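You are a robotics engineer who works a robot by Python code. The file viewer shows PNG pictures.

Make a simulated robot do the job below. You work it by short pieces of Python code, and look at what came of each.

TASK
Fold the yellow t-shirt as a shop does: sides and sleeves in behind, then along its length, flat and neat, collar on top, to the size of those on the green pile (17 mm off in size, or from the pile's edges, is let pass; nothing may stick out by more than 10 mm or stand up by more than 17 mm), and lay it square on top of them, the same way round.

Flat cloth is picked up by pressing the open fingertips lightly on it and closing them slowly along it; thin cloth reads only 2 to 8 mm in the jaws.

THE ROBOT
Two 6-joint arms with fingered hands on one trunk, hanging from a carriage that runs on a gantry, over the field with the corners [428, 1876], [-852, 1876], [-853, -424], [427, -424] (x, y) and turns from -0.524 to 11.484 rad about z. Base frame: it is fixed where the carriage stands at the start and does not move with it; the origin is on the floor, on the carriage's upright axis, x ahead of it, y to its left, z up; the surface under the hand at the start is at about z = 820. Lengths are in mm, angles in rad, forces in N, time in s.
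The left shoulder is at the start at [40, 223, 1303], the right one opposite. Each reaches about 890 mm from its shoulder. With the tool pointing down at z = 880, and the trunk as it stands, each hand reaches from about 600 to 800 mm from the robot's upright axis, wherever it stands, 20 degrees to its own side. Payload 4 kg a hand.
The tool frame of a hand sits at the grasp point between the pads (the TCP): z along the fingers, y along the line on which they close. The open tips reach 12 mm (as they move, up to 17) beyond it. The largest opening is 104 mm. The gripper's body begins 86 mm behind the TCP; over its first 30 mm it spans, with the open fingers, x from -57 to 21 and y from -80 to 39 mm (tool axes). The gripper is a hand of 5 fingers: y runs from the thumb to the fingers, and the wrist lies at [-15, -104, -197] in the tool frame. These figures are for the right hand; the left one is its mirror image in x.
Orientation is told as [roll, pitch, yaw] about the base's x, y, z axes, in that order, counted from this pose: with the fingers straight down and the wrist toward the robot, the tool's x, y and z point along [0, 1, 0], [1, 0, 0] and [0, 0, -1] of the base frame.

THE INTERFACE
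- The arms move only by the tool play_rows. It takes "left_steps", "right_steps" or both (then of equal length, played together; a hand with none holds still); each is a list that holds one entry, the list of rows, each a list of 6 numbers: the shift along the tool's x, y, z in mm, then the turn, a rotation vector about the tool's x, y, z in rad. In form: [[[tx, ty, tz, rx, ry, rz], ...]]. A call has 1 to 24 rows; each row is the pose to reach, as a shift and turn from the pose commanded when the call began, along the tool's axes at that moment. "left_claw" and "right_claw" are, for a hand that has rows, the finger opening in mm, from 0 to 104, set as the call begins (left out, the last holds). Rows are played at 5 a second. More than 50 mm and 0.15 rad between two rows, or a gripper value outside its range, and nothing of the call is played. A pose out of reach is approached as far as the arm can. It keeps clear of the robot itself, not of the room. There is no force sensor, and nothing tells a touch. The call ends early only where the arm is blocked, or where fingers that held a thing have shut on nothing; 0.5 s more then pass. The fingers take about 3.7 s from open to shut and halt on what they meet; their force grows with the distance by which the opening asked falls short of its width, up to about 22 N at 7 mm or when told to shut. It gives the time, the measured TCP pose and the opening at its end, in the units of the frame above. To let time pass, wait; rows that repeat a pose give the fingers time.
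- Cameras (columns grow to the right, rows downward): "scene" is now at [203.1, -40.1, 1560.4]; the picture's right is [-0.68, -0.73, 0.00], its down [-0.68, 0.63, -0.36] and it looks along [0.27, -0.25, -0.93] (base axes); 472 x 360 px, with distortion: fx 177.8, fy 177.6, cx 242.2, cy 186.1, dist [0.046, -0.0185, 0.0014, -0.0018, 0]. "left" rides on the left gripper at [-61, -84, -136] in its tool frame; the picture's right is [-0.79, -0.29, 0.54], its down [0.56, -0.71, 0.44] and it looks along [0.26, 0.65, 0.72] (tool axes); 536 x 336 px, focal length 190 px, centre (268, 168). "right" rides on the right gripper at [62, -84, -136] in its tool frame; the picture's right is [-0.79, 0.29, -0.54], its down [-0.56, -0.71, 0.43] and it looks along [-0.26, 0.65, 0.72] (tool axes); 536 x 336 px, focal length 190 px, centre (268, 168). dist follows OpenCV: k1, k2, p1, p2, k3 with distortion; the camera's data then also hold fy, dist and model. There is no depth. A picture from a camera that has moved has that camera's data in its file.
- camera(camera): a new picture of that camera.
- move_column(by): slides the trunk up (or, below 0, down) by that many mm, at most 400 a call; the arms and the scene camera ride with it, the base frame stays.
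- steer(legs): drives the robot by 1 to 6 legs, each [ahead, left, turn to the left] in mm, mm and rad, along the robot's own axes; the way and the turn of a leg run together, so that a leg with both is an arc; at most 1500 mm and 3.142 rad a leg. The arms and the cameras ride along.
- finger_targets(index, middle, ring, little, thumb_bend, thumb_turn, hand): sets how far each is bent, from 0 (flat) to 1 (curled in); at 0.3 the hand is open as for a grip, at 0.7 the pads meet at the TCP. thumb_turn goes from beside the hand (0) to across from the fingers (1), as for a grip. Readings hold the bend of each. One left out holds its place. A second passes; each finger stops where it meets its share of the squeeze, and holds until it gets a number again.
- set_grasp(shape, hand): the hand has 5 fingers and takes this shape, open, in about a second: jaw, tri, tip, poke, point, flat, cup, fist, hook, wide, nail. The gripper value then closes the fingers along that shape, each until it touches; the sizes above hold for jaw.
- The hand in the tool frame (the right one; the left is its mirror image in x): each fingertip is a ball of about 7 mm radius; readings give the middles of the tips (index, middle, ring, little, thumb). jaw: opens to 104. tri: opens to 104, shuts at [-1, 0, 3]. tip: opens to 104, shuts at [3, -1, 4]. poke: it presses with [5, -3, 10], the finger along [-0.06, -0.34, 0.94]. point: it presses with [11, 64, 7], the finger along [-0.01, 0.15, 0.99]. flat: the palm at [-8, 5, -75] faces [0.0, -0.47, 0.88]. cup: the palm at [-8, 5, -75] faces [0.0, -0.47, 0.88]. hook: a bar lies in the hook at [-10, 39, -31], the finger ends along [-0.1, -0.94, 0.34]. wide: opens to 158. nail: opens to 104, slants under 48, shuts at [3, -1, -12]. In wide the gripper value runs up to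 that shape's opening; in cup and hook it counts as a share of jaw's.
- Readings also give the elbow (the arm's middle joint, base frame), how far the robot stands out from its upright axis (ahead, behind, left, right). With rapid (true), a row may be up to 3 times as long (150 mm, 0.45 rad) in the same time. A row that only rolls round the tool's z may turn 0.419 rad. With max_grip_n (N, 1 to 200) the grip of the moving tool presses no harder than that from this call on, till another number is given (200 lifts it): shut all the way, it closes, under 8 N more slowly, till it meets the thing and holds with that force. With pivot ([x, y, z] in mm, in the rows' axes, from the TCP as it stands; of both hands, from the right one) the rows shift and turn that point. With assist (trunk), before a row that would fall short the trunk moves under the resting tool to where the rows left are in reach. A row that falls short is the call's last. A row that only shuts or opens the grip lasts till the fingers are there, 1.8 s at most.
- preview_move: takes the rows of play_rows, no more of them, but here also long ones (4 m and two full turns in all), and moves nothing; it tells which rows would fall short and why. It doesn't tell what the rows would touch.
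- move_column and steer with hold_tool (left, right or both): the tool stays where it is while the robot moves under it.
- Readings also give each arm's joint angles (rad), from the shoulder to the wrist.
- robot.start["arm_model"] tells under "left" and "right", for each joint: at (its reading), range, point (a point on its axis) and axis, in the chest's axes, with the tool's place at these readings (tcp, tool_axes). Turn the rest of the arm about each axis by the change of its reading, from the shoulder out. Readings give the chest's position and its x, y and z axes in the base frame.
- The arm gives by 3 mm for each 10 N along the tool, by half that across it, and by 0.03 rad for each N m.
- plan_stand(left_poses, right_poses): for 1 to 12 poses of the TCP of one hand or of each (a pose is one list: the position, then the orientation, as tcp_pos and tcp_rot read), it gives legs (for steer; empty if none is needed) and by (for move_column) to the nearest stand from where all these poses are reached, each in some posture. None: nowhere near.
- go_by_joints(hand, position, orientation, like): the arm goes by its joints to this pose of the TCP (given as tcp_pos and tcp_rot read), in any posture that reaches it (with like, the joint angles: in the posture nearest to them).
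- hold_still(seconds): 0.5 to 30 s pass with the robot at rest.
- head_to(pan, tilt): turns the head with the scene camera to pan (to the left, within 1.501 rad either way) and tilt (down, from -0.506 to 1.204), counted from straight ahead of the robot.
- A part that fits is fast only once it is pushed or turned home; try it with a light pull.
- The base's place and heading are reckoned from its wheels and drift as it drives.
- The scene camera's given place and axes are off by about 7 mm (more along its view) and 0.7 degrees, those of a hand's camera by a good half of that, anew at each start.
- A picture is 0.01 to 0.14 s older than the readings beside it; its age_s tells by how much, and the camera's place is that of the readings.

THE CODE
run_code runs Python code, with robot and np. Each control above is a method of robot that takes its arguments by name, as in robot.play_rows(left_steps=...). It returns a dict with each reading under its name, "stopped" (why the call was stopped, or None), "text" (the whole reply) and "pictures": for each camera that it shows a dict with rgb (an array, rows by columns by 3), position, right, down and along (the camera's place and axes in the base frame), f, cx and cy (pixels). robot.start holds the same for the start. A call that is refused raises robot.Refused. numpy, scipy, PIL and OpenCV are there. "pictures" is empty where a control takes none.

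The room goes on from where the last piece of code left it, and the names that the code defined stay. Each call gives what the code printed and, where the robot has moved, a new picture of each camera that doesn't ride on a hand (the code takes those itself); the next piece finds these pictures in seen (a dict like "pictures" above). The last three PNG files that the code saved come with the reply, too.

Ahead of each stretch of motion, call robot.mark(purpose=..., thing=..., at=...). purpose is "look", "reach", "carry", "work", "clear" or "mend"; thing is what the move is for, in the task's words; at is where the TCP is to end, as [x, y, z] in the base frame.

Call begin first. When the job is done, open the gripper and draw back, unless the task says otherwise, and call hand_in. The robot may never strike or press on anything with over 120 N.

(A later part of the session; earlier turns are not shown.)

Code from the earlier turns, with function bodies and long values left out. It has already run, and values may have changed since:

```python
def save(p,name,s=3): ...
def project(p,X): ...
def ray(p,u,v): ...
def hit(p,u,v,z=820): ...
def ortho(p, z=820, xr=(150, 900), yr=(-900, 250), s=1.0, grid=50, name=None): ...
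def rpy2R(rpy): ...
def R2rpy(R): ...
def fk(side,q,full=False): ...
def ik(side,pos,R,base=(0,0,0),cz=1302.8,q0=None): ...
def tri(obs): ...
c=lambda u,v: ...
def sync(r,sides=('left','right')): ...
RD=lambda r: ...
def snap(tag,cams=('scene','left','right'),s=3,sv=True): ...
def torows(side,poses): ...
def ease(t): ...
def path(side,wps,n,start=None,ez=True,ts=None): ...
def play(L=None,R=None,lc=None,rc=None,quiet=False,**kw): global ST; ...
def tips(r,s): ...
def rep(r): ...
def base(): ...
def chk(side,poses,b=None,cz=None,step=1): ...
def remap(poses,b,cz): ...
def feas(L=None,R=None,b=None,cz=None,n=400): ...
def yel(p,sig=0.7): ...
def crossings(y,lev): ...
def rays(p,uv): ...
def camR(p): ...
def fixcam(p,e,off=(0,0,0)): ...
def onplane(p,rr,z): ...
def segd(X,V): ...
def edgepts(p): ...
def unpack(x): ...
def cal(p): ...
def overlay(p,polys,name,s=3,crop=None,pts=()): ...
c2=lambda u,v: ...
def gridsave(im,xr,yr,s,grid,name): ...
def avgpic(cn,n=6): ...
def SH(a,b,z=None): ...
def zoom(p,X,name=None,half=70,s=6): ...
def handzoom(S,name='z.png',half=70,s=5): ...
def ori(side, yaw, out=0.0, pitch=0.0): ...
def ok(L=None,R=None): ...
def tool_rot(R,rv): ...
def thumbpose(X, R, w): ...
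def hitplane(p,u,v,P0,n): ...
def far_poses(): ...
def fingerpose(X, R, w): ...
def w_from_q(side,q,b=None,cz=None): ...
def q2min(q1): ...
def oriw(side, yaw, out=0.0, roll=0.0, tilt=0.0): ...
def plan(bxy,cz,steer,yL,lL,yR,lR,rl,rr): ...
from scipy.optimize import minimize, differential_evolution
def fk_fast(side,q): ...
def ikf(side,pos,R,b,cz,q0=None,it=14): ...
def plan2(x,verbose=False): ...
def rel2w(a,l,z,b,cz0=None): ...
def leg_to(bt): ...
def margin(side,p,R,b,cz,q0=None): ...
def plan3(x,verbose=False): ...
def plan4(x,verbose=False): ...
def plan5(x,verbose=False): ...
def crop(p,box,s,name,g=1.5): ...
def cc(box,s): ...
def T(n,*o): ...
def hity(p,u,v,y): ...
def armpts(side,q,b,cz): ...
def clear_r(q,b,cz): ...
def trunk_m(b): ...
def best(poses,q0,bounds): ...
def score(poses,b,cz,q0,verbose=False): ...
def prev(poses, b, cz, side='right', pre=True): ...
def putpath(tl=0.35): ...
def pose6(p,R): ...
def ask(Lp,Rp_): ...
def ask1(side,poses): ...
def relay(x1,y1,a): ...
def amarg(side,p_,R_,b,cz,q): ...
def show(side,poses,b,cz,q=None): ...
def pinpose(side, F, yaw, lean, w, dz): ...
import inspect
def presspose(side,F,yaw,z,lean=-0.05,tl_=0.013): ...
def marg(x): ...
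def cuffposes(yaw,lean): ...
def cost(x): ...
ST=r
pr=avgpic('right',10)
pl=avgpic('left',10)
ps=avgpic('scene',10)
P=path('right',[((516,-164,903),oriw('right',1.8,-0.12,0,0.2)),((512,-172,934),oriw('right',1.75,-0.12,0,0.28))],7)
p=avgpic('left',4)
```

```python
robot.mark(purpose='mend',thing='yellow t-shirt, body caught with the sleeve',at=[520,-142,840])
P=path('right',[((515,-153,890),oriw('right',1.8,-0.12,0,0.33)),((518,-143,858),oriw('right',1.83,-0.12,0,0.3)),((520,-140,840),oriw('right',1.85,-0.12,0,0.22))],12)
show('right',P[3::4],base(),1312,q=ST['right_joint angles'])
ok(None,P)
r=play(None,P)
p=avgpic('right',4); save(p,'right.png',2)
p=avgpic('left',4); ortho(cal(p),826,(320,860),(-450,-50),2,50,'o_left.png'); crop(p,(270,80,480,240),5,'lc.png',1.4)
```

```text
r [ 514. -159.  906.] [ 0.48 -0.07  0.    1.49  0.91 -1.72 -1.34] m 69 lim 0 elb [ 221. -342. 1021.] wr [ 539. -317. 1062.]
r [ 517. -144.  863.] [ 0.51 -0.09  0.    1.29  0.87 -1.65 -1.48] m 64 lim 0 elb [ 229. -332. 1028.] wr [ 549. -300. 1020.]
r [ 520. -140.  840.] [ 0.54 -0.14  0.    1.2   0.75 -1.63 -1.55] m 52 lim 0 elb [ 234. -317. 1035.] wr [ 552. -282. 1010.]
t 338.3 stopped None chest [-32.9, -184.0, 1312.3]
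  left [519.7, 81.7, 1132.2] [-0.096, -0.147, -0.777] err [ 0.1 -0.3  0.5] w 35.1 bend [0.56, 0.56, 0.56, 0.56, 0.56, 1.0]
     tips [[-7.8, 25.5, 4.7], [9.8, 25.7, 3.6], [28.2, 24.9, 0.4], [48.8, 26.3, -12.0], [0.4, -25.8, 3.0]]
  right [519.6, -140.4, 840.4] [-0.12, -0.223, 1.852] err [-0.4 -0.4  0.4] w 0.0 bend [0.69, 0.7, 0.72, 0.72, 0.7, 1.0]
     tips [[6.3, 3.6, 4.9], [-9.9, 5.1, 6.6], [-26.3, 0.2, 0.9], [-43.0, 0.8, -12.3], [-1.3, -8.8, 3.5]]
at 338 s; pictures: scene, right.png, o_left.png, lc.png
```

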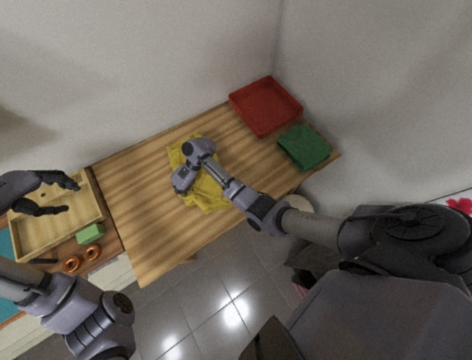

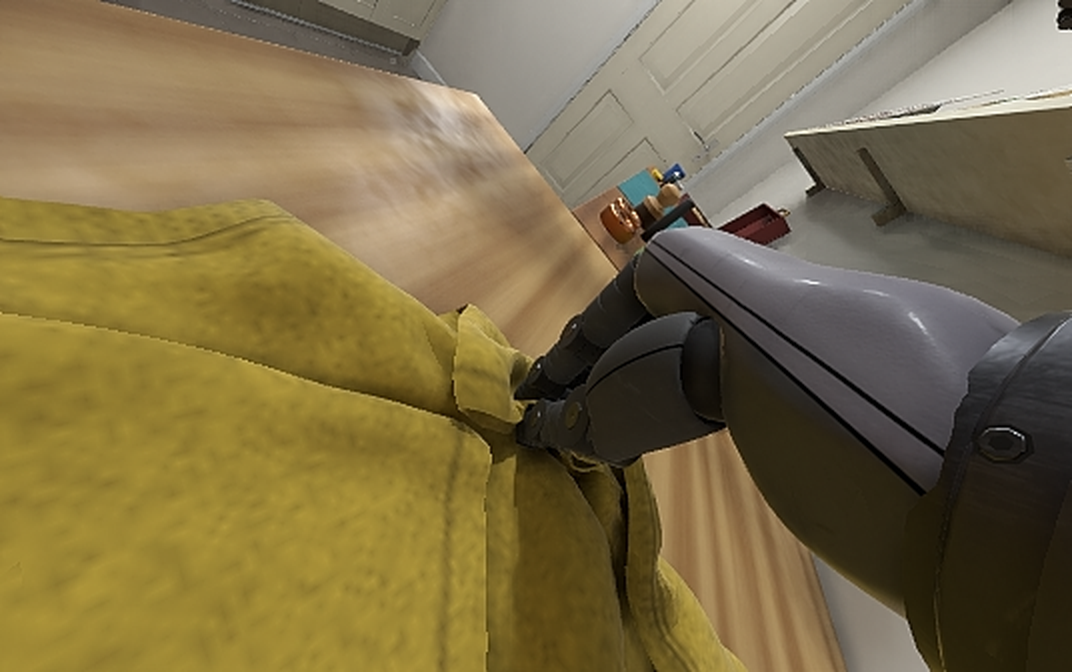

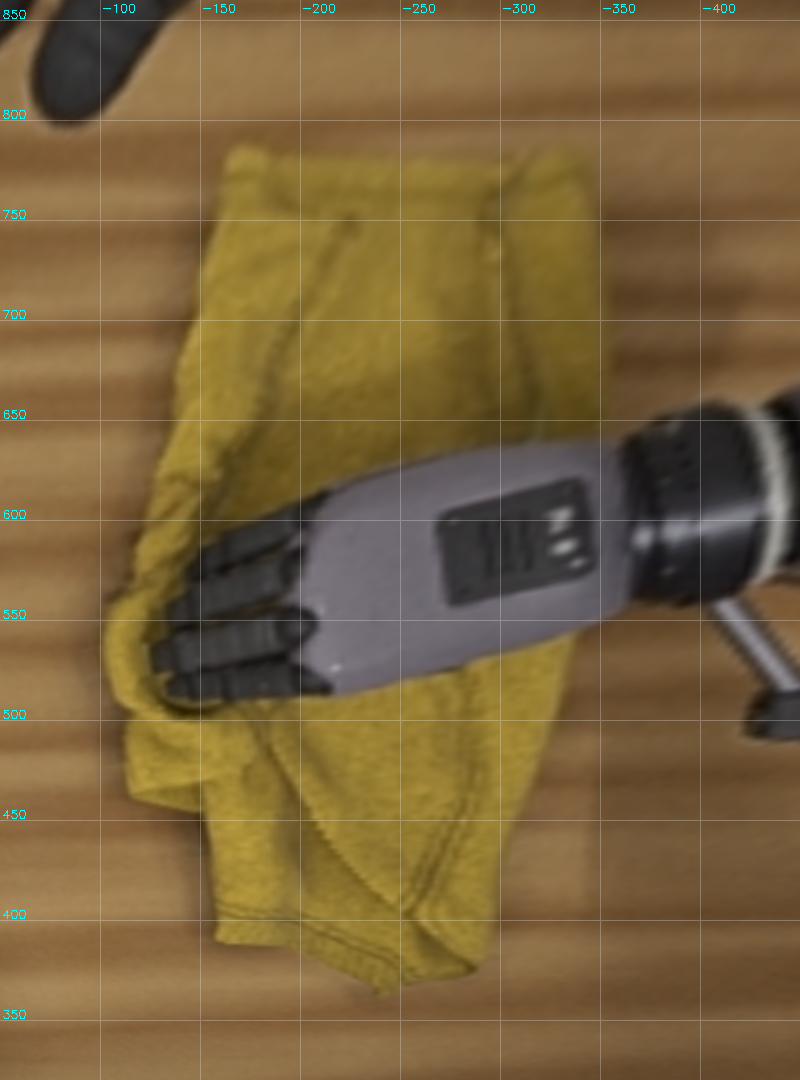

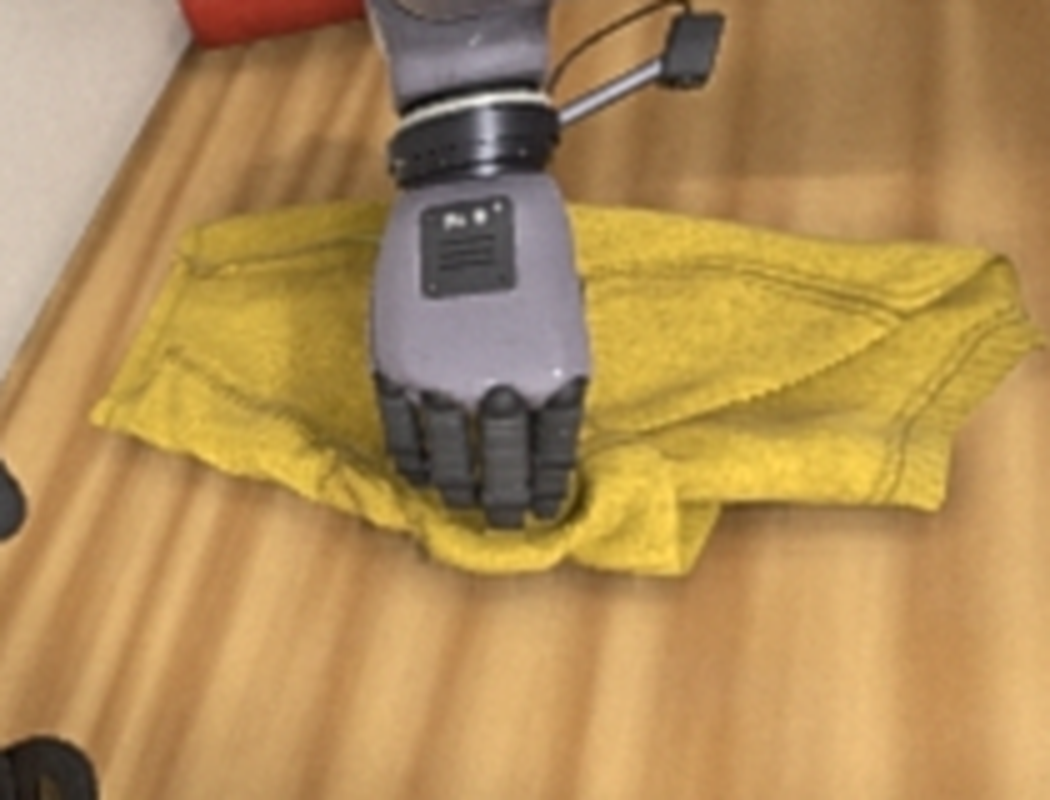

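```python
Rr=oriw('right',1.85,-0.12,0,0.22)
P=[]
for k,(w,z) in enumerate([(5,836),(10,836),(16,836.5),(21,837),(27,838),(32,841),(34,848),(34,858),(34,870),(34,882),(34,890)]):
    P.append(thumbpose([522+0.3*k,-149-1.5*k-0.25*max(0,k-5)**2*3,z],oriw('right',1.85-0.012*k,-0.12,0,0.22-0.012*k),w))
ok(None,P)
robot.mark(purpose='clear',thing='yellow t-shirt, left sleeve',at=P[-1][0].tolist())
r=play(None,P,rc=34)
S34={k:avgpic(k,5) for k in ['scene','left','right']}
save(S34['right'],'right.png',2)
ortho(cal(S34['left']),826,(320,860),(-450,-50),2,50,'o_left.png'); crop(S34['left'],(270,100,480,240),6,'lc.png',1.4)
```

```text
t 340.9 stopped None chest [-33.2, -184.1, 1312.2]
  left [519.3, 81.7, 1132.0] [-0.096, -0.147, -0.777] err [-0.3 -0.3  0.3] w 35.1 bend [0.56, 0.56, 0.56, 0.56, 0.56, 1.0]
     tips [[-7.8, 25.5, 4.7], [9.8, 25.7, 3.6], [28.2, 24.9, 0.4], [48.8, 26.3, -12.0], [0.4, -25.8, 3.0]]
  right [520.0, -158.6, 894.5] [-0.12, -0.103, 1.733] err [-0.7 -0.4 -0.8] w 35.5 bend [0.57, 0.57, 0.57, 0.57, 0.56, 1.0]
     tips [[7.8, 24.0, 3.8], [-10.2, 24.1, 3.8], [-27.8, 25.1, 0.3], [-48.0, 26.1, -12.4], [-0.2, -25.2, 2.3]]
at 341 s; pictures: scene, right.png, o_left.png, lc.png
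```

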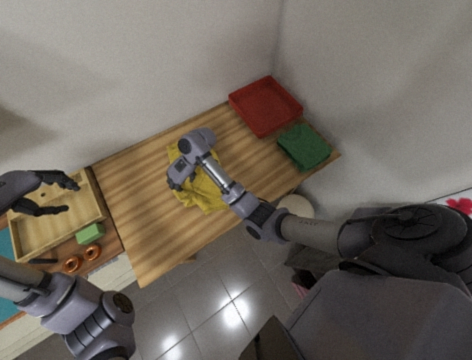

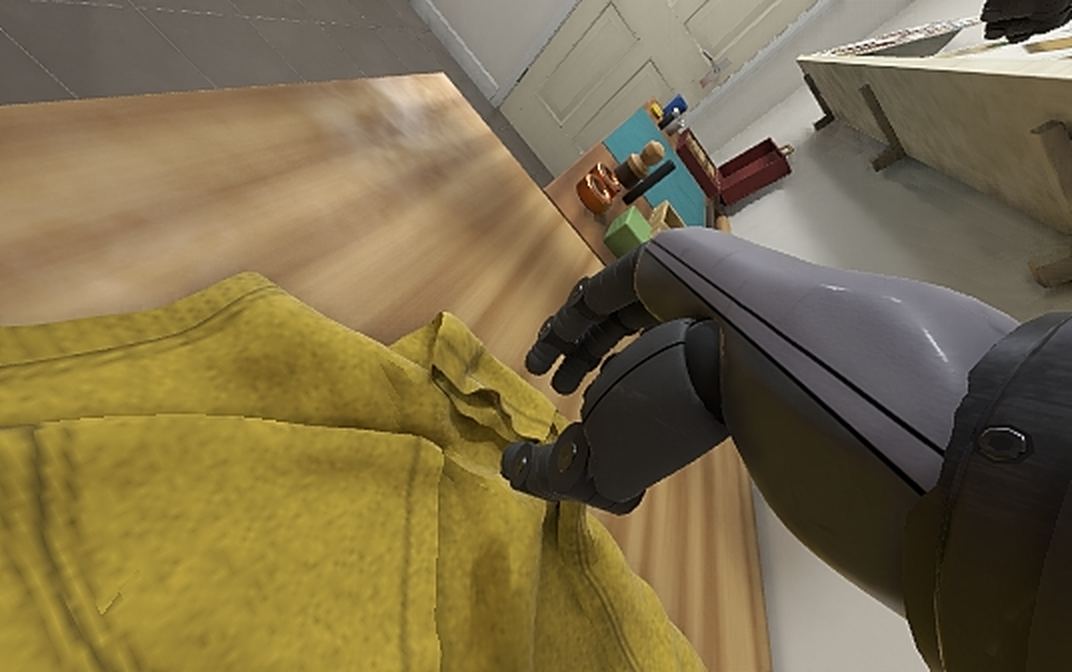

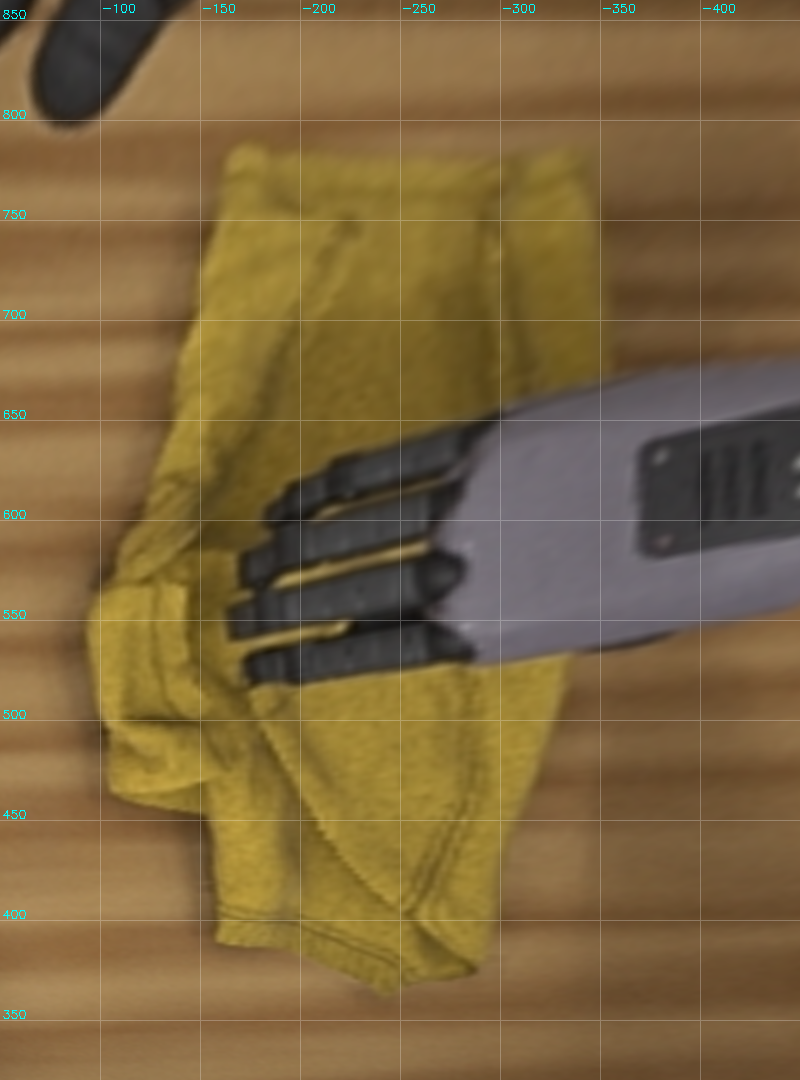

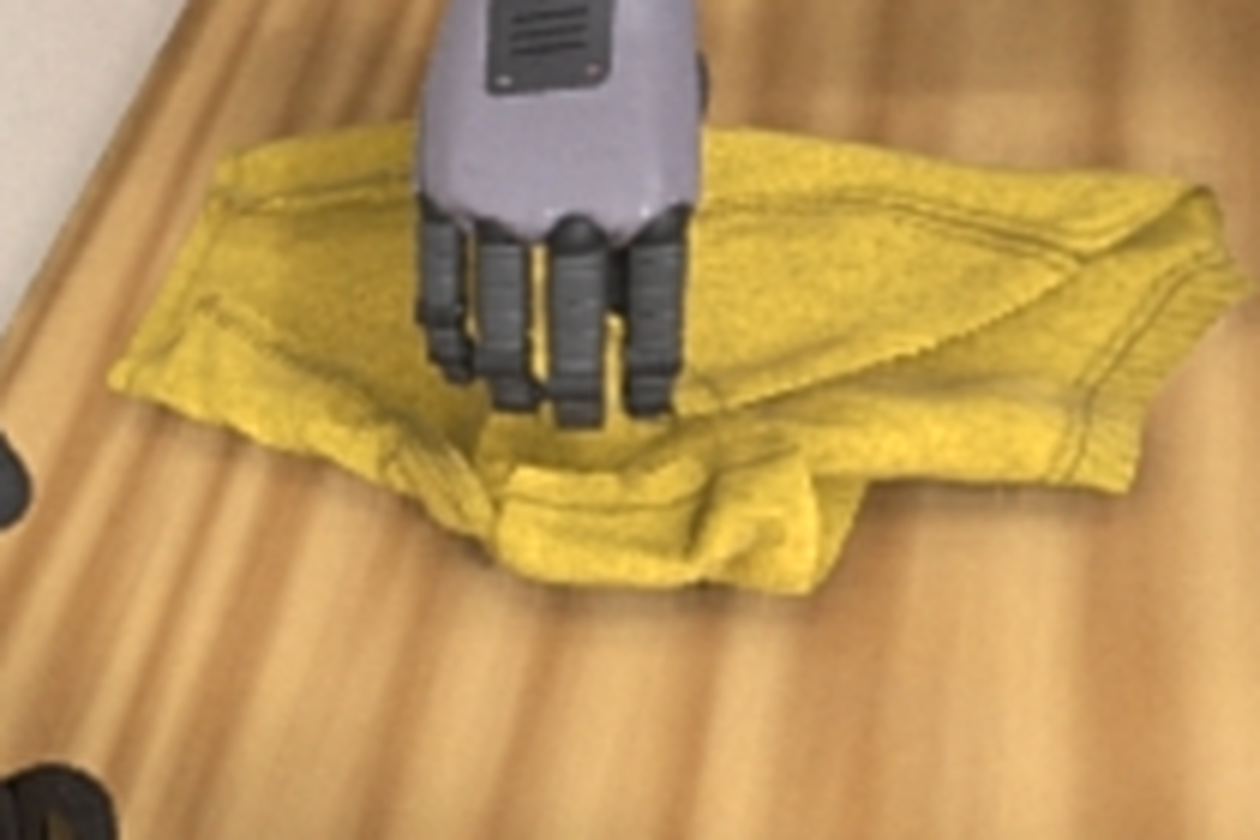

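```python
pr=cal(avgpic('right',10)); pl=cal(avgpic('left',10))
crop(pr,(175,135,315,285),7,'rc.png',1.7)
crop(pl,(325,160,425,210),12,'lc.png',1.3)
ortho(pr,835,(420,640),(-230,-60),5,20,'o_right.png');
```

```text
at 341 s; pictures: rc.png, lc.png, o_right.png
```

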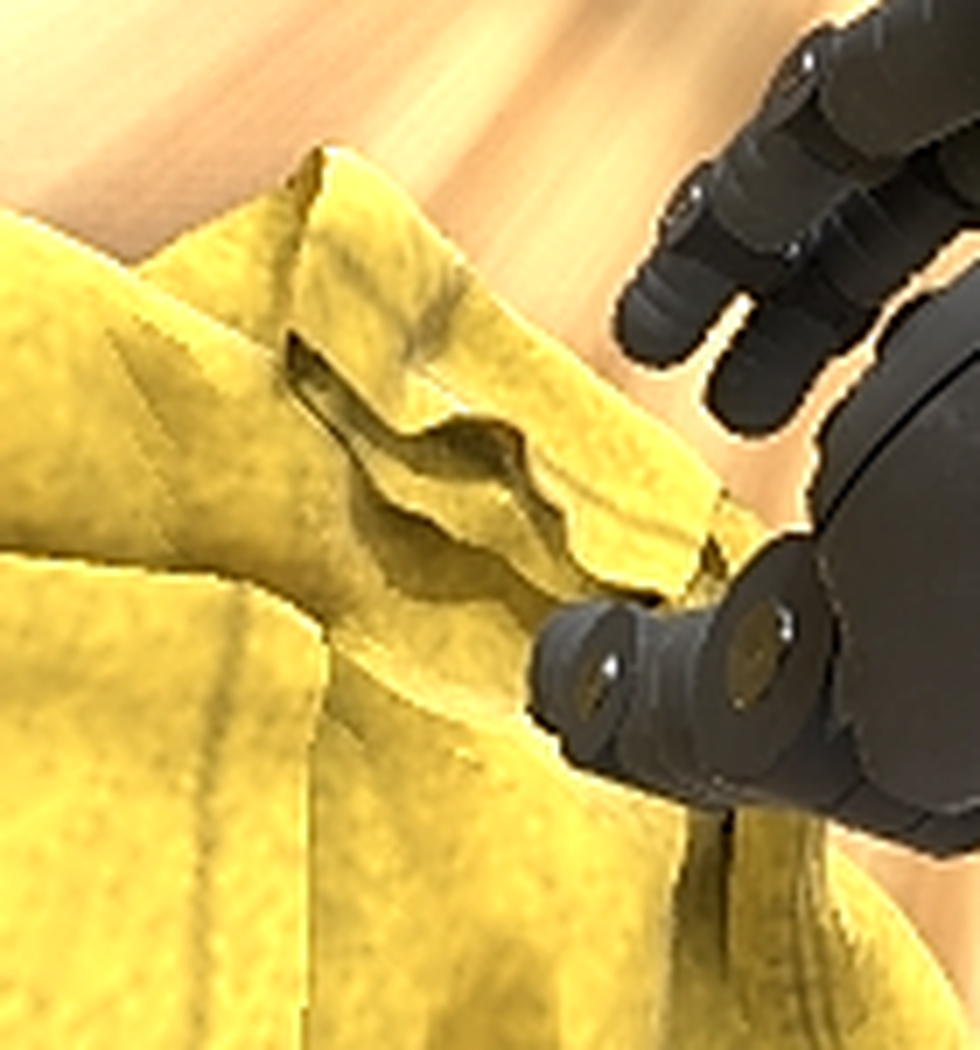

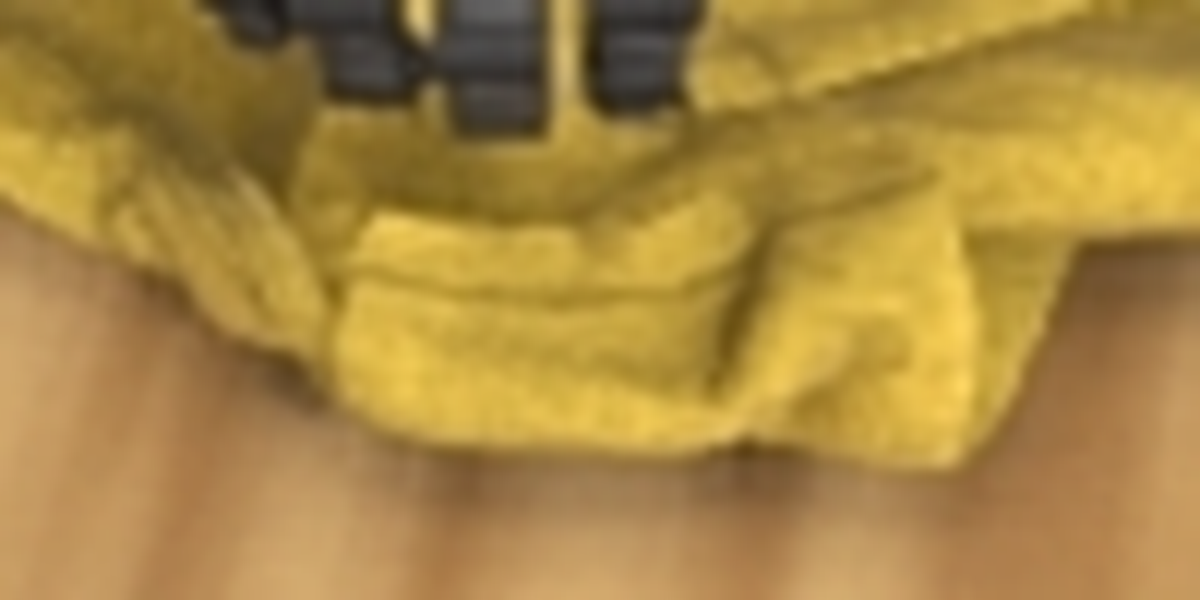

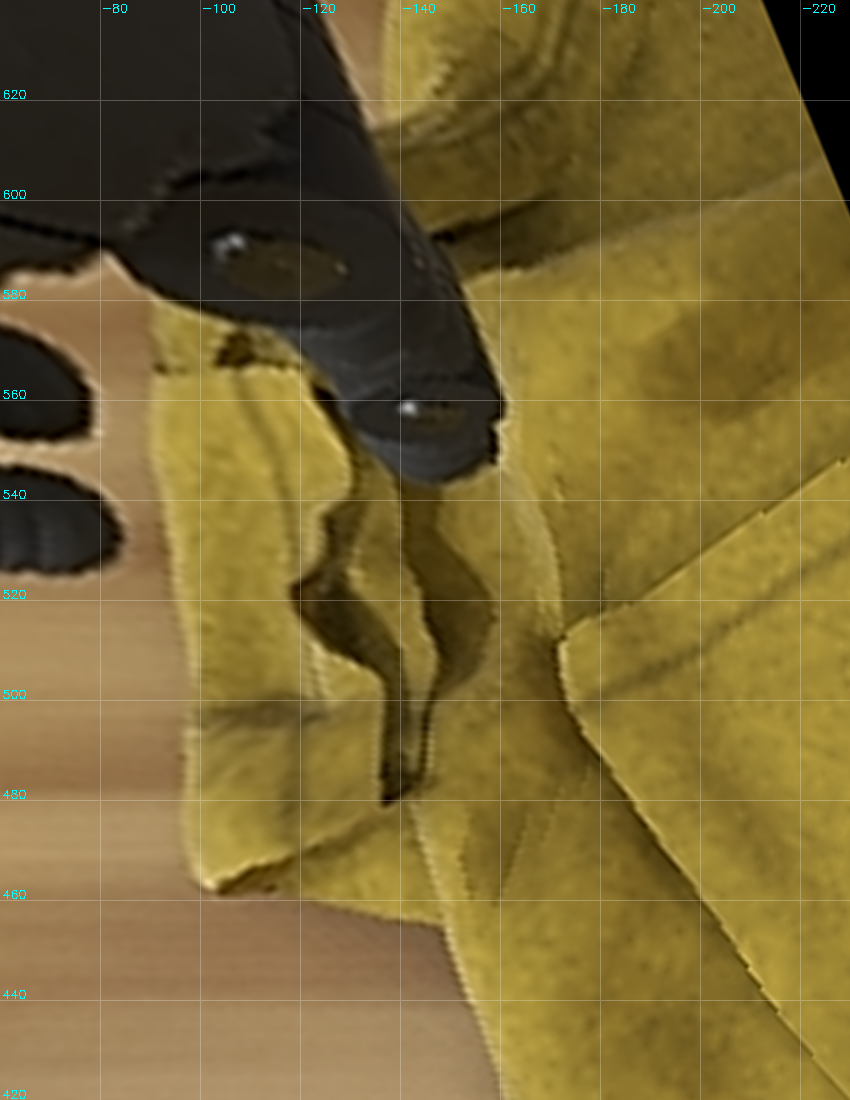

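```python
T('peak',(pr,247.1,195.7),(pl,384.6,176.3))
T('upper corner',(pr,216.7,182.9),(pl,403.3,175))
T('fold corner',(pr,221.4,156.1),(pl,404.5,197))
T('lower corner',(pr,175+680/7,135+600/7),(pl,325+380/12,160+215/12))
T('stitch end',(pr,175+700/7,135+540/7),(pl,325+355/12,160+272/12))
T('collar pt',(pr,124,136.5),(pl,270+1128/6,100+490/6))
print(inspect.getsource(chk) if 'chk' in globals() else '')
```

```text
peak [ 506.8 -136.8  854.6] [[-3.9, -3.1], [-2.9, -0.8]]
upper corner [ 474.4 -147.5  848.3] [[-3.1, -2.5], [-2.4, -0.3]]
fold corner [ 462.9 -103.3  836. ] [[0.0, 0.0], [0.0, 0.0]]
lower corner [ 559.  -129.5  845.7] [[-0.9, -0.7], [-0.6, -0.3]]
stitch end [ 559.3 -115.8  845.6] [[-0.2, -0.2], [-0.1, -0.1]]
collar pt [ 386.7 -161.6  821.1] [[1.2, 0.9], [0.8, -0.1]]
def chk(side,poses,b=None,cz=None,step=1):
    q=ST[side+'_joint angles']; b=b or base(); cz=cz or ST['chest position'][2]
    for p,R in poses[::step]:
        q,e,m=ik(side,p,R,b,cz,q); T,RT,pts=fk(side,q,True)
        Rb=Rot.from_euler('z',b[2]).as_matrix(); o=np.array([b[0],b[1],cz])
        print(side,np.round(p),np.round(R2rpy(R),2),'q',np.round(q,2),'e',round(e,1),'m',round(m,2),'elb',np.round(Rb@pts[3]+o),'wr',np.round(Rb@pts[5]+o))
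at 341 s; pictures: none, as the robot has not moved
```

```python
def pinR(Fxy,yaw,lean,w,z=827.0):
    return pinpose('right',(Fxy[0],Fxy[1],z),yaw,lean,w,0.0)
def rot2(p_,c_,a): 
    c,s=np.cos(a),np.sin(a); d=np.array(p_)-c_; return np.array(c_)+[c*d[0]-s*d[1],s*d[0]+c*d[1]]
Pv=(595,-350)
def posesR(yaw,lean):
    Tm=np.array([425,-285.])  # thumb
    F0=Tm+74*np.array([np.cos(yaw),np.sin(yaw)])
    return [pinR(F0,yaw,lean,60),pinR(rot2(F0,Pv,0.26),yaw+0.26,lean,60)]
def posesL(yaw,lean,tl_):
    return [(np.array([530,-122,848.]),oriw('left',yaw,lean,0,0)),(np.array([497,-55,865.]),oriw('left',yaw,lean,0,0.2)),(np.array([500,-165,945.]),oriw('left',yaw,lean,0,0.1)),(np.array([510,-240,915.]),oriw('left',yaw,lean,0,tl_/2)),(np.array([515,-280,845.]),oriw('left',yaw,lean,0,tl_))]
def cost(x):
    b=(x[0],x[1],x[2]); cz=x[3]; m=1e9
    q=np.array([0.4,-0.1,0,1.6,0.3,-1.6,-0.8])
    for p_,R_ in posesR(x[4],x[5]):
        mm,q,_,_=amarg('right',p_,R_,b,cz,q); m=min(m,mm)
    q=np.array([0.6,-0.1,0,1.2,0.5,-1.6,-1.3])
    for p_,R_ in posesL(x[6],x[7],x[8]):
        mm,q,_,_=amarg('left',p_,R_,b,cz,q); m=min(m,mm)
    return -min(m,30)+30*x[8]+0.01*np.hypot(x[0]+33,x[1]+184)+0.02*abs(cz-1312)
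res=differential_evolution(cost,[(-300,50),(-420,-100),(-0.4,0.4),(1230,1350),(0.0,1.4),(-0.2,0.1),(-1.7,-1.3),(-0.2,0.0),(-0.5,0.3)],maxiter=60,popsize=10,seed=1,polish=False)
x=res.x; print(np.round(x,2),res.fun)
show('right',posesR(x[4],x[5]),x[:3],x[3],q=[0.4,-0.1,0,1.6,0.3,-1.6,-0.8])
show('left',posesL(*x[6:]),x[:3],x[3],q=[0.6,-0.1,0,1.2,0.5,-1.6,-1.3])
```

```text
[-144.82 -104.45   -0.23 1262.07    1.33    0.06   -1.59   -0.19    0.14] -22.472239887566694
r [ 434. -249.  831.] [ 0.84 -0.28  0.    0.8   0.47 -1.57 -1.32] m 29 lim 0 elb [ 124. -301. 1065.] wr [ 436. -358. 1026.]
r [ 413. -293.  831.] [ 0.92 -0.2   0.    0.68  0.53 -1.71 -1.59] m 35 lim 1 elb [ 137. -329. 1081.] wr [ 443. -399. 1026.]
l [ 530. -122.  848.] [ 0.76 -0.07  0.    1.04  0.53 -1.47 -1.34] m 89 lim 1 elb [ 193.   19. 1035.] wr [ 510.  -17. 1045.]
l [497. -55. 865.] [ 0.57  0.15  0.    1.38  0.91 -1.55 -1.28] m 136 lim 3 elb [160. 103. 991.] wr [ 477.   87. 1037.]
l [ 500. -165.  945.] [ 0.74 -0.15  0.    1.37  0.54 -1.67 -1.15] m 74 lim 0 elb [ 179.   -5. 1031.] wr [ 480.  -41. 1130.]
l [ 510. -240.  915.] [ 0.83 -0.28  0.    1.07  0.41 -1.47 -1.19] m 30 lim 0 elb [ 182.  -49. 1062.] wr [ 490. -121. 1104.]
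l [ 515. -280.  845.] [ 0.91 -0.28  0.    0.69  0.52 -1.16 -1.33] m 30 lim 0 elb [ 196.  -53. 1081.] wr [ 495. -148. 1025.]
at 341 s; pictures: none, as the robot has not moved
```

```python
res=differential_evolution(cost,[(-300,50),(-420,-60),(-0.4,0.4),(1312,1312.1),(0.8,1.4),(-0.2,0.05),(-1.7,-1.3),(-0.2,0.0),(-0.5,0.3)],maxiter=60,popsize=10,seed=1,polish=False)
x=res.x; print(np.round(x,2),res.fun)
show('right',posesR(x[4],x[5]),x[:3],x[3],q=[0.4,-0.1,0,1.6,0.3,-1.6,-0.8])
show('left',posesL(*x[6:]),x[:3],x[3],q=[0.6,-0.1,0,1.2,0.5,-1.6,-1.3])
```

```text
[-141.13 -100.54   -0.23 1312.03    1.38   -0.02   -1.55   -0.12    0.2 ] -18.693943610486695
r [ 432. -248.  831.] [ 0.78 -0.26  0.    0.77  0.46 -1.46 -1.46] m 34 lim 0 elb [ 116. -298. 1097.] wr [ 423. -355. 1027.]
r [ 411. -294.  831.] [ 0.86 -0.18  0.    0.65  0.53 -1.6  -1.73] m 30 lim 1 elb [ 130. -328. 1113.] wr [ 430. -399. 1027.]
l [ 530. -122.  848.] [ 0.82 -0.08  0.    0.79  0.54 -1.33 -1.38] m 50 lim 1 elb [ 206.   21. 1100.] wr [ 519.  -18. 1046.]
l [497. -55. 865.] [ 0.58  0.12  0.    1.21  0.9  -1.48 -1.34] m 114 lim 1 elb [ 164.   99. 1043.] wr [ 485.   86. 1038.]
l [ 500. -165.  945.] [ 0.72 -0.15  0.    1.24  0.54 -1.58 -1.17] m 70 lim 0 elb [ 177.    1. 1076.] wr [ 489.  -41. 1131.]
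l [ 510. -240.  915.] [ 0.84 -0.26  0.    0.9   0.47 -1.35 -1.21] m 37 lim 0 elb [ 189.  -38. 1112.] wr [ 499. -116. 1101.]
l [ 515. -280.  845.] [ 0.81 -0.25  0.    0.73  0.56 -1.11 -1.3 ] m 26 lim 0 elb [ 184.  -36. 1104.] wr [ 482. -122. 1028.]
at 341 s; pictures: none, as the robot has not moved
```

```python
robot.mark(purpose='mend',thing='yellow t-shirt, left shoulder pleat',at=[432,-248,831])
r=robot.steer(legs=[leg_to((-138,-100,-0.23))]); ST=r; sync(r); rep(r); print(base())
S35={k:avgpic(k,5) for k in ['scene','left','right']}
save(S35['right'],'right.png',2)
ortho(cal(S35['left']),826,(320,860),(-450,-50),2,50,'o_left.png')
ortho(cal(S35['right']),826,(320,860),(-450,-50),2,50,'o_right.png');
```

```text
t 342.6 stopped None chest [-137.1, -98.9, 1312.2]
  left [475.4, -71.5, 1132.2] [-0.096, -0.147, -1.18] err [0. 0. 0.] w 35.1 bend [0.56, 0.56, 0.56, 0.56, 0.56, 1.0]
     tips [[-7.8, 25.5, 4.7], [9.8, 25.7, 3.6], [28.2, 24.9, 0.4], [48.8, 26.3, -12.0], [0.4, -25.8, 3.0]]
  right [381.6, -292.6, 894.5] [-0.12, -0.103, 1.33] err [0. 0. 0.] w 35.5 bend [0.57, 0.57, 0.57, 0.57, 0.56, 1.0]
     tips [[7.8, 24.0, 3.8], [-10.2, 24.1, 3.8], [-27.8, 25.1, 0.3], [-48.0, 26.1, -12.4], [-0.2, -25.2, 2.3]]
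(-135.4, -96.9, -0.232)
at 343 s; pictures: scene, right.png, o_left.png, o_right.png
```

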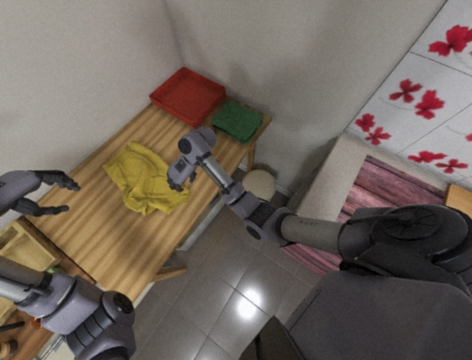

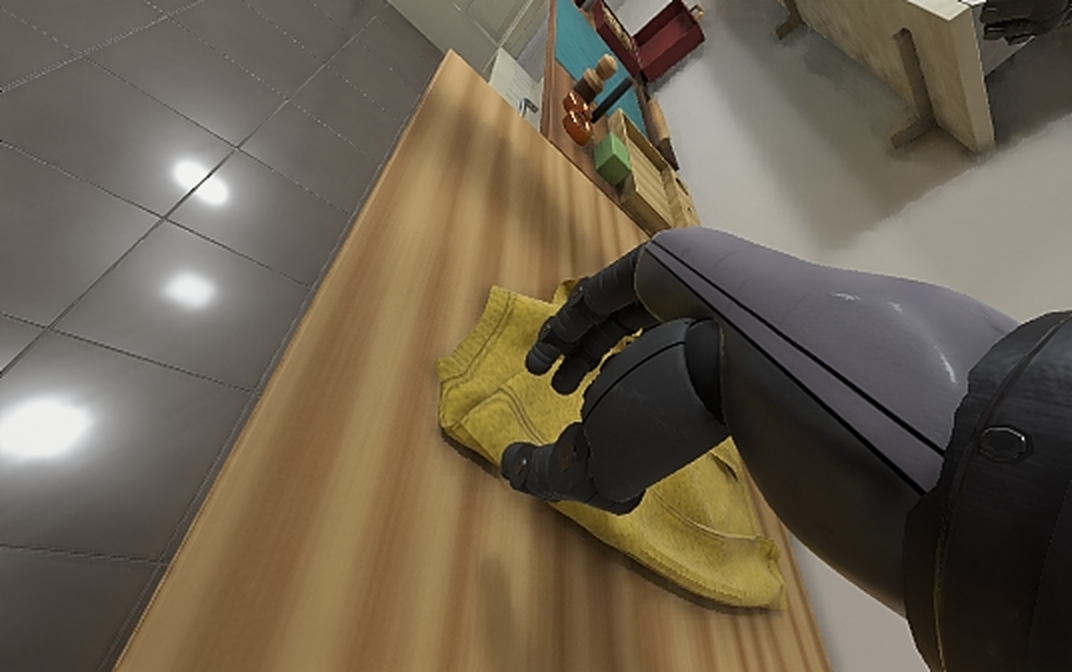

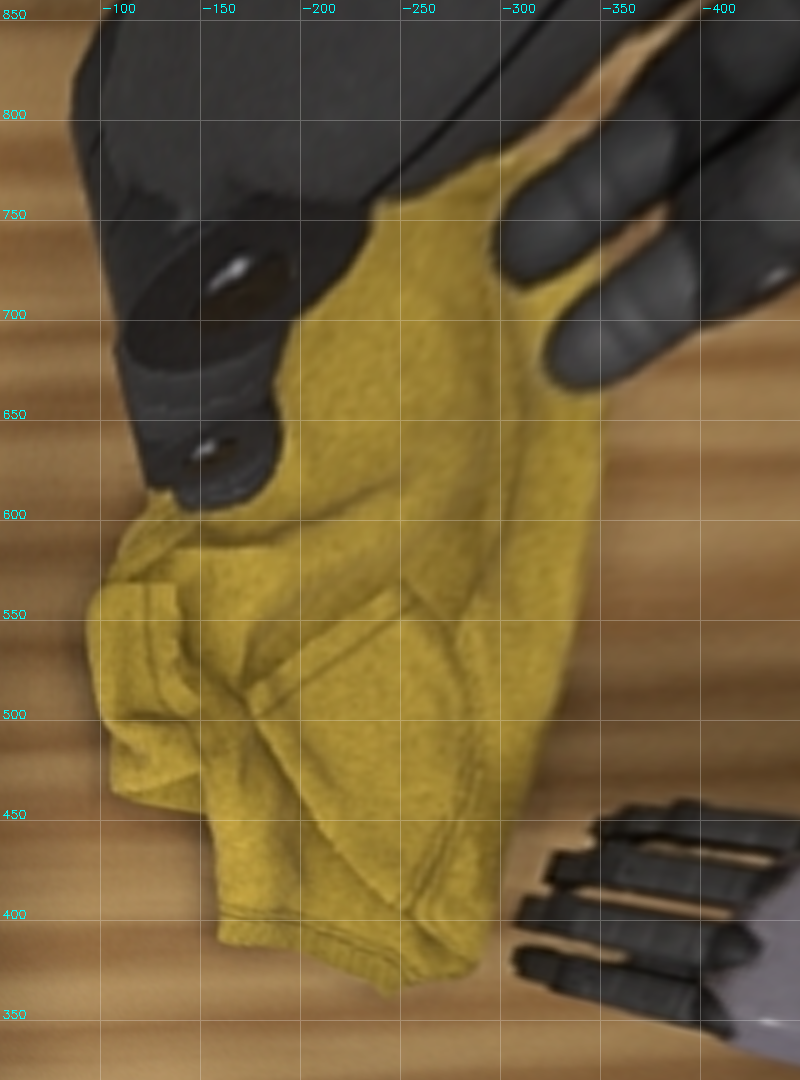

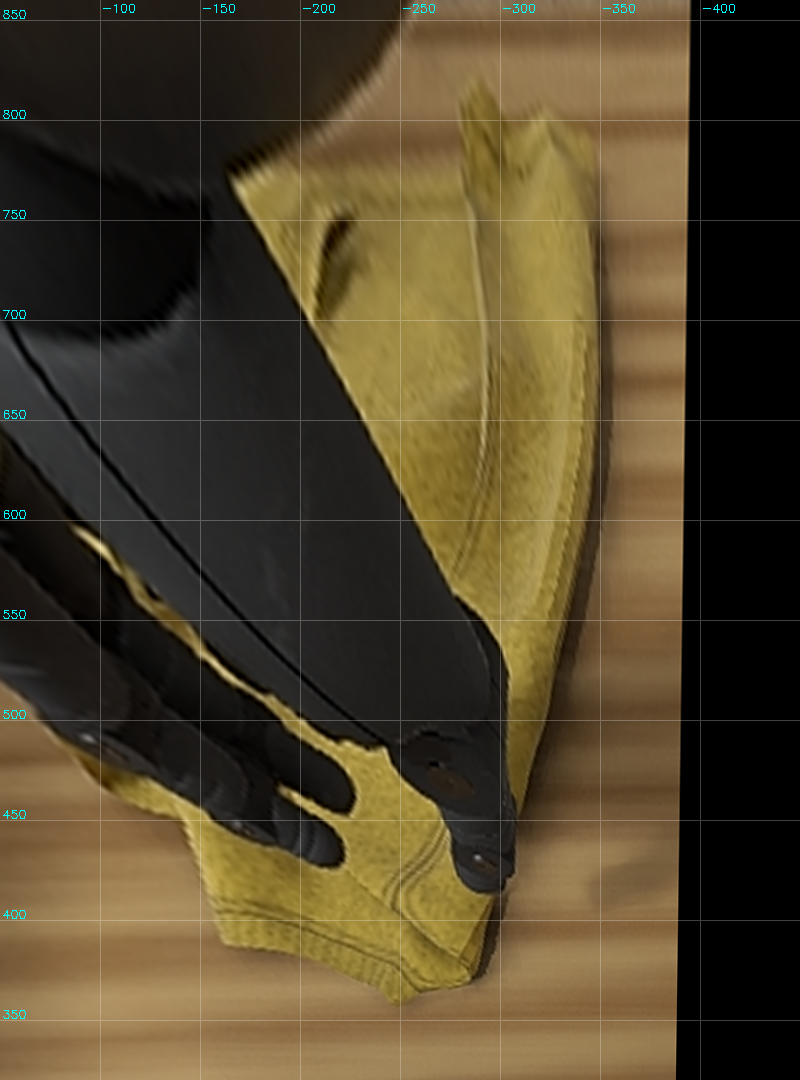

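```python
PR0=pinpose('right',(440,-222,827.5),1.38,-0.05,46,0.0)
RL=oriw('left',-1.55,-0.1,0,0.0)
GL=np.array([526,-129,848.5])
PL=path('left',[((515,-118,940),oriw('left',-1.5,-0.11)),(GL+[0,0,28],RL)],13)
PR=path('right',[(PR0[0]+[-8,-6,48],PR0[1]),(PR0[0]+[0,0,22],PR0[1])],13)
ok(PL,PR)
r=play(PL,PR,lc=46,rc=46)
pl2=cal(avgpic('left',6)); save(pl2,'left.png',2)
pr2=cal(avgpic('right',6)); save(pr2,'right.png',2)
ortho(pl2,842,(420,640),(-230,-60),5,20,'o_left.png');
```

```text
t 345.6 stopped None chest [-137.3, -98.6, 1312.2]
  left [525.6, -128.8, 876.3] [0.101, 0.0, -1.548] err [-0.4  0.2 -0.2] w 43.7 bend [0.52, 0.52, 0.52, 0.53, 0.54, 1.0]
     tips [[-8.2, 30.4, 4.1], [10.6, 30.5, 4.1], [29.0, 30.0, -0.4], [49.4, 30.7, -12.3], [-0.4, -31.6, 2.9]]
  right [434.0, -251.0, 853.3] [-0.051, -0.014, 1.381] err [-0.2 -0.   0.1] w 45.6 bend [0.52, 0.53, 0.52, 0.52, 0.54, 1.0]
     tips [[7.6, 29.7, 4.1], [-10.2, 30.1, 3.8], [-28.9, 30.9, 1.0], [-50.3, 30.7, -12.5], [0.2, -31.2, 3.1]]
at 346 s; pictures: scene, left.png, right.png, o_left.png
```

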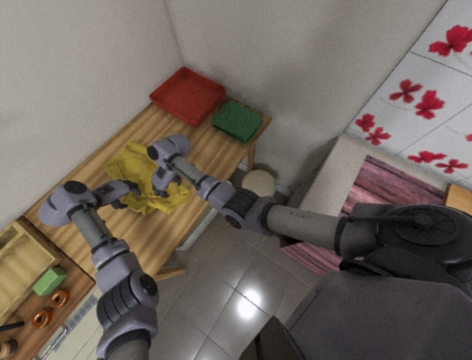

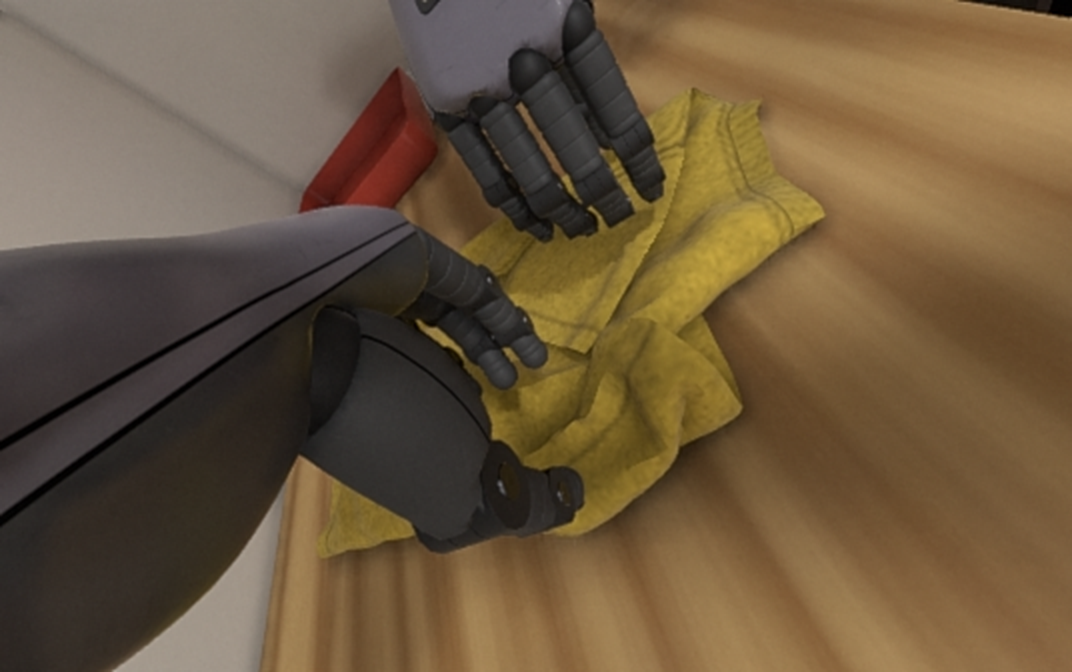

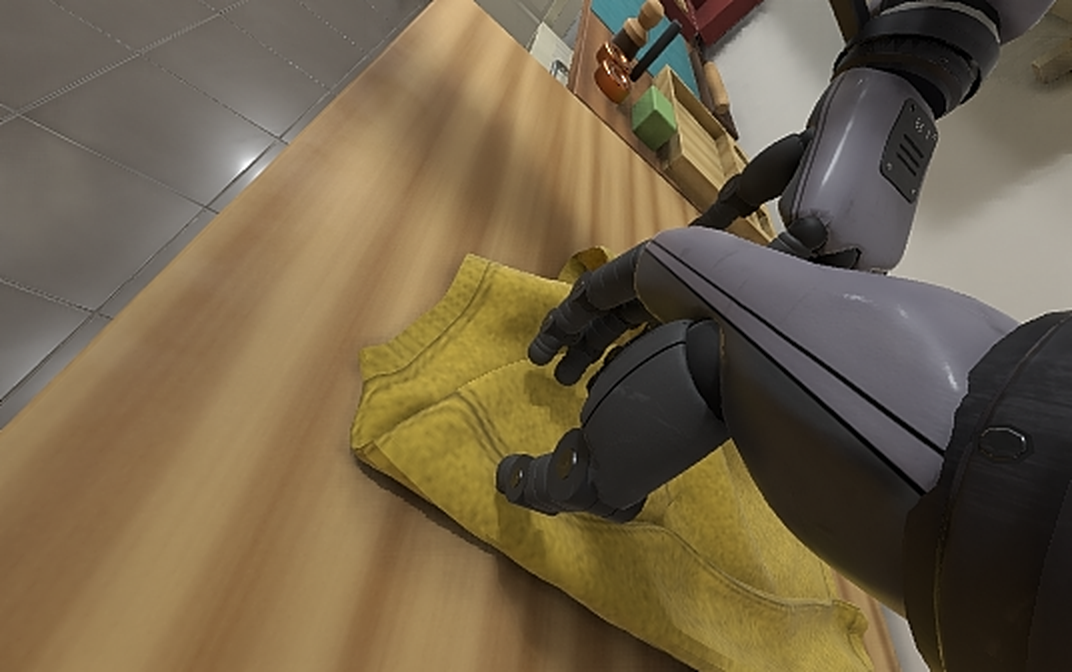

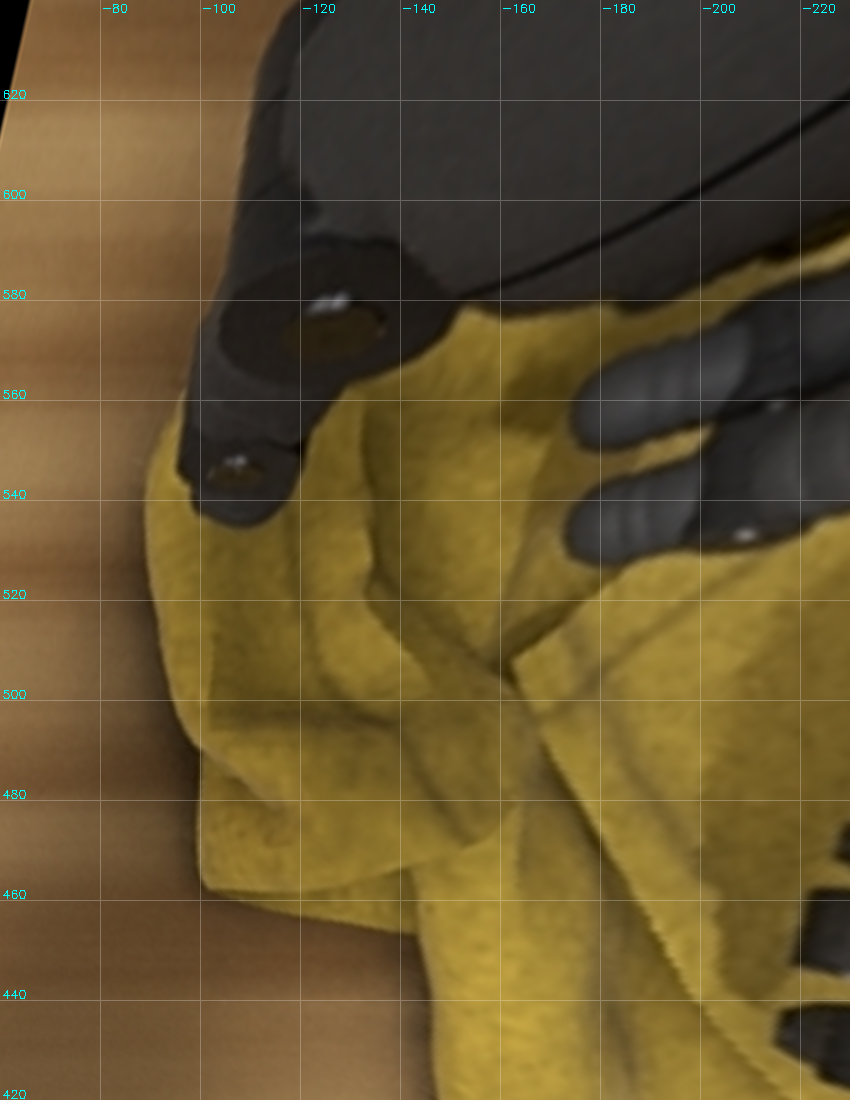

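```python
GL=np.array([530,-125,848.0])
PL=path('left',[(GL,RL)],6); PR=path('right',[PR0],6)
ok(PL,PR)
r=play(PL,PR,lc=42)
print(np.round(tips(ST,'left'),1)); print(np.round(tips(ST,'right'),1))
p=avgpic('left',6); crop(p,(220,130,400,290),6,'lc.png',1.5)
p=avgpic('right',6); crop(p,(220,60,400,220),6,'rc.png',1.5)
```

```text
t 347.3 stopped None chest [-137.2, -98.8, 1312.3]
  left [530.1, -124.6, 848.5] [0.101, 0.0, -1.546] err [0.1 0.4 0.5] w 41.7 bend [0.54, 0.54, 0.54, 0.54, 0.54, 1.0]
     tips [[-7.9, 27.4, 3.0], [9.4, 28.6, 3.2], [27.3, 28.7, -0.2], [48.7, 29.1, -11.3], [-0.2, -29.7, 2.2]]
  right [434.9, -251.1, 834.3] [-0.052, -0.01, 1.381] err [ 0.7 -0.1  3.1] w 46.8 bend [0.52, 0.53, 0.52, 0.52, 0.52, 1.0]
     tips [[7.6, 29.7, 4.1], [-10.2, 30.1, 3.8], [-28.9, 30.9, 1.0], [-50.3, 30.7, -12.5], [1.0, -31.0, 2.4]]
[[ 523.2 -152.2  844.7]
 [ 540.5 -153.   846.3]
 [ 557.9 -152.6  851.5]
 [ 578.1 -152.5  864.7]
 [ 529.4  -94.9  846.3]]
[[ 433.3 -220.5  830.1]
 [ 450.8 -223.5  831.3]
 [ 469.1 -226.2  835.1]
 [ 489.4 -230.5  849.7]
 [ 428.2 -281.4  831.5]]
at 347 s; pictures: scene, lc.png, rc.png
```

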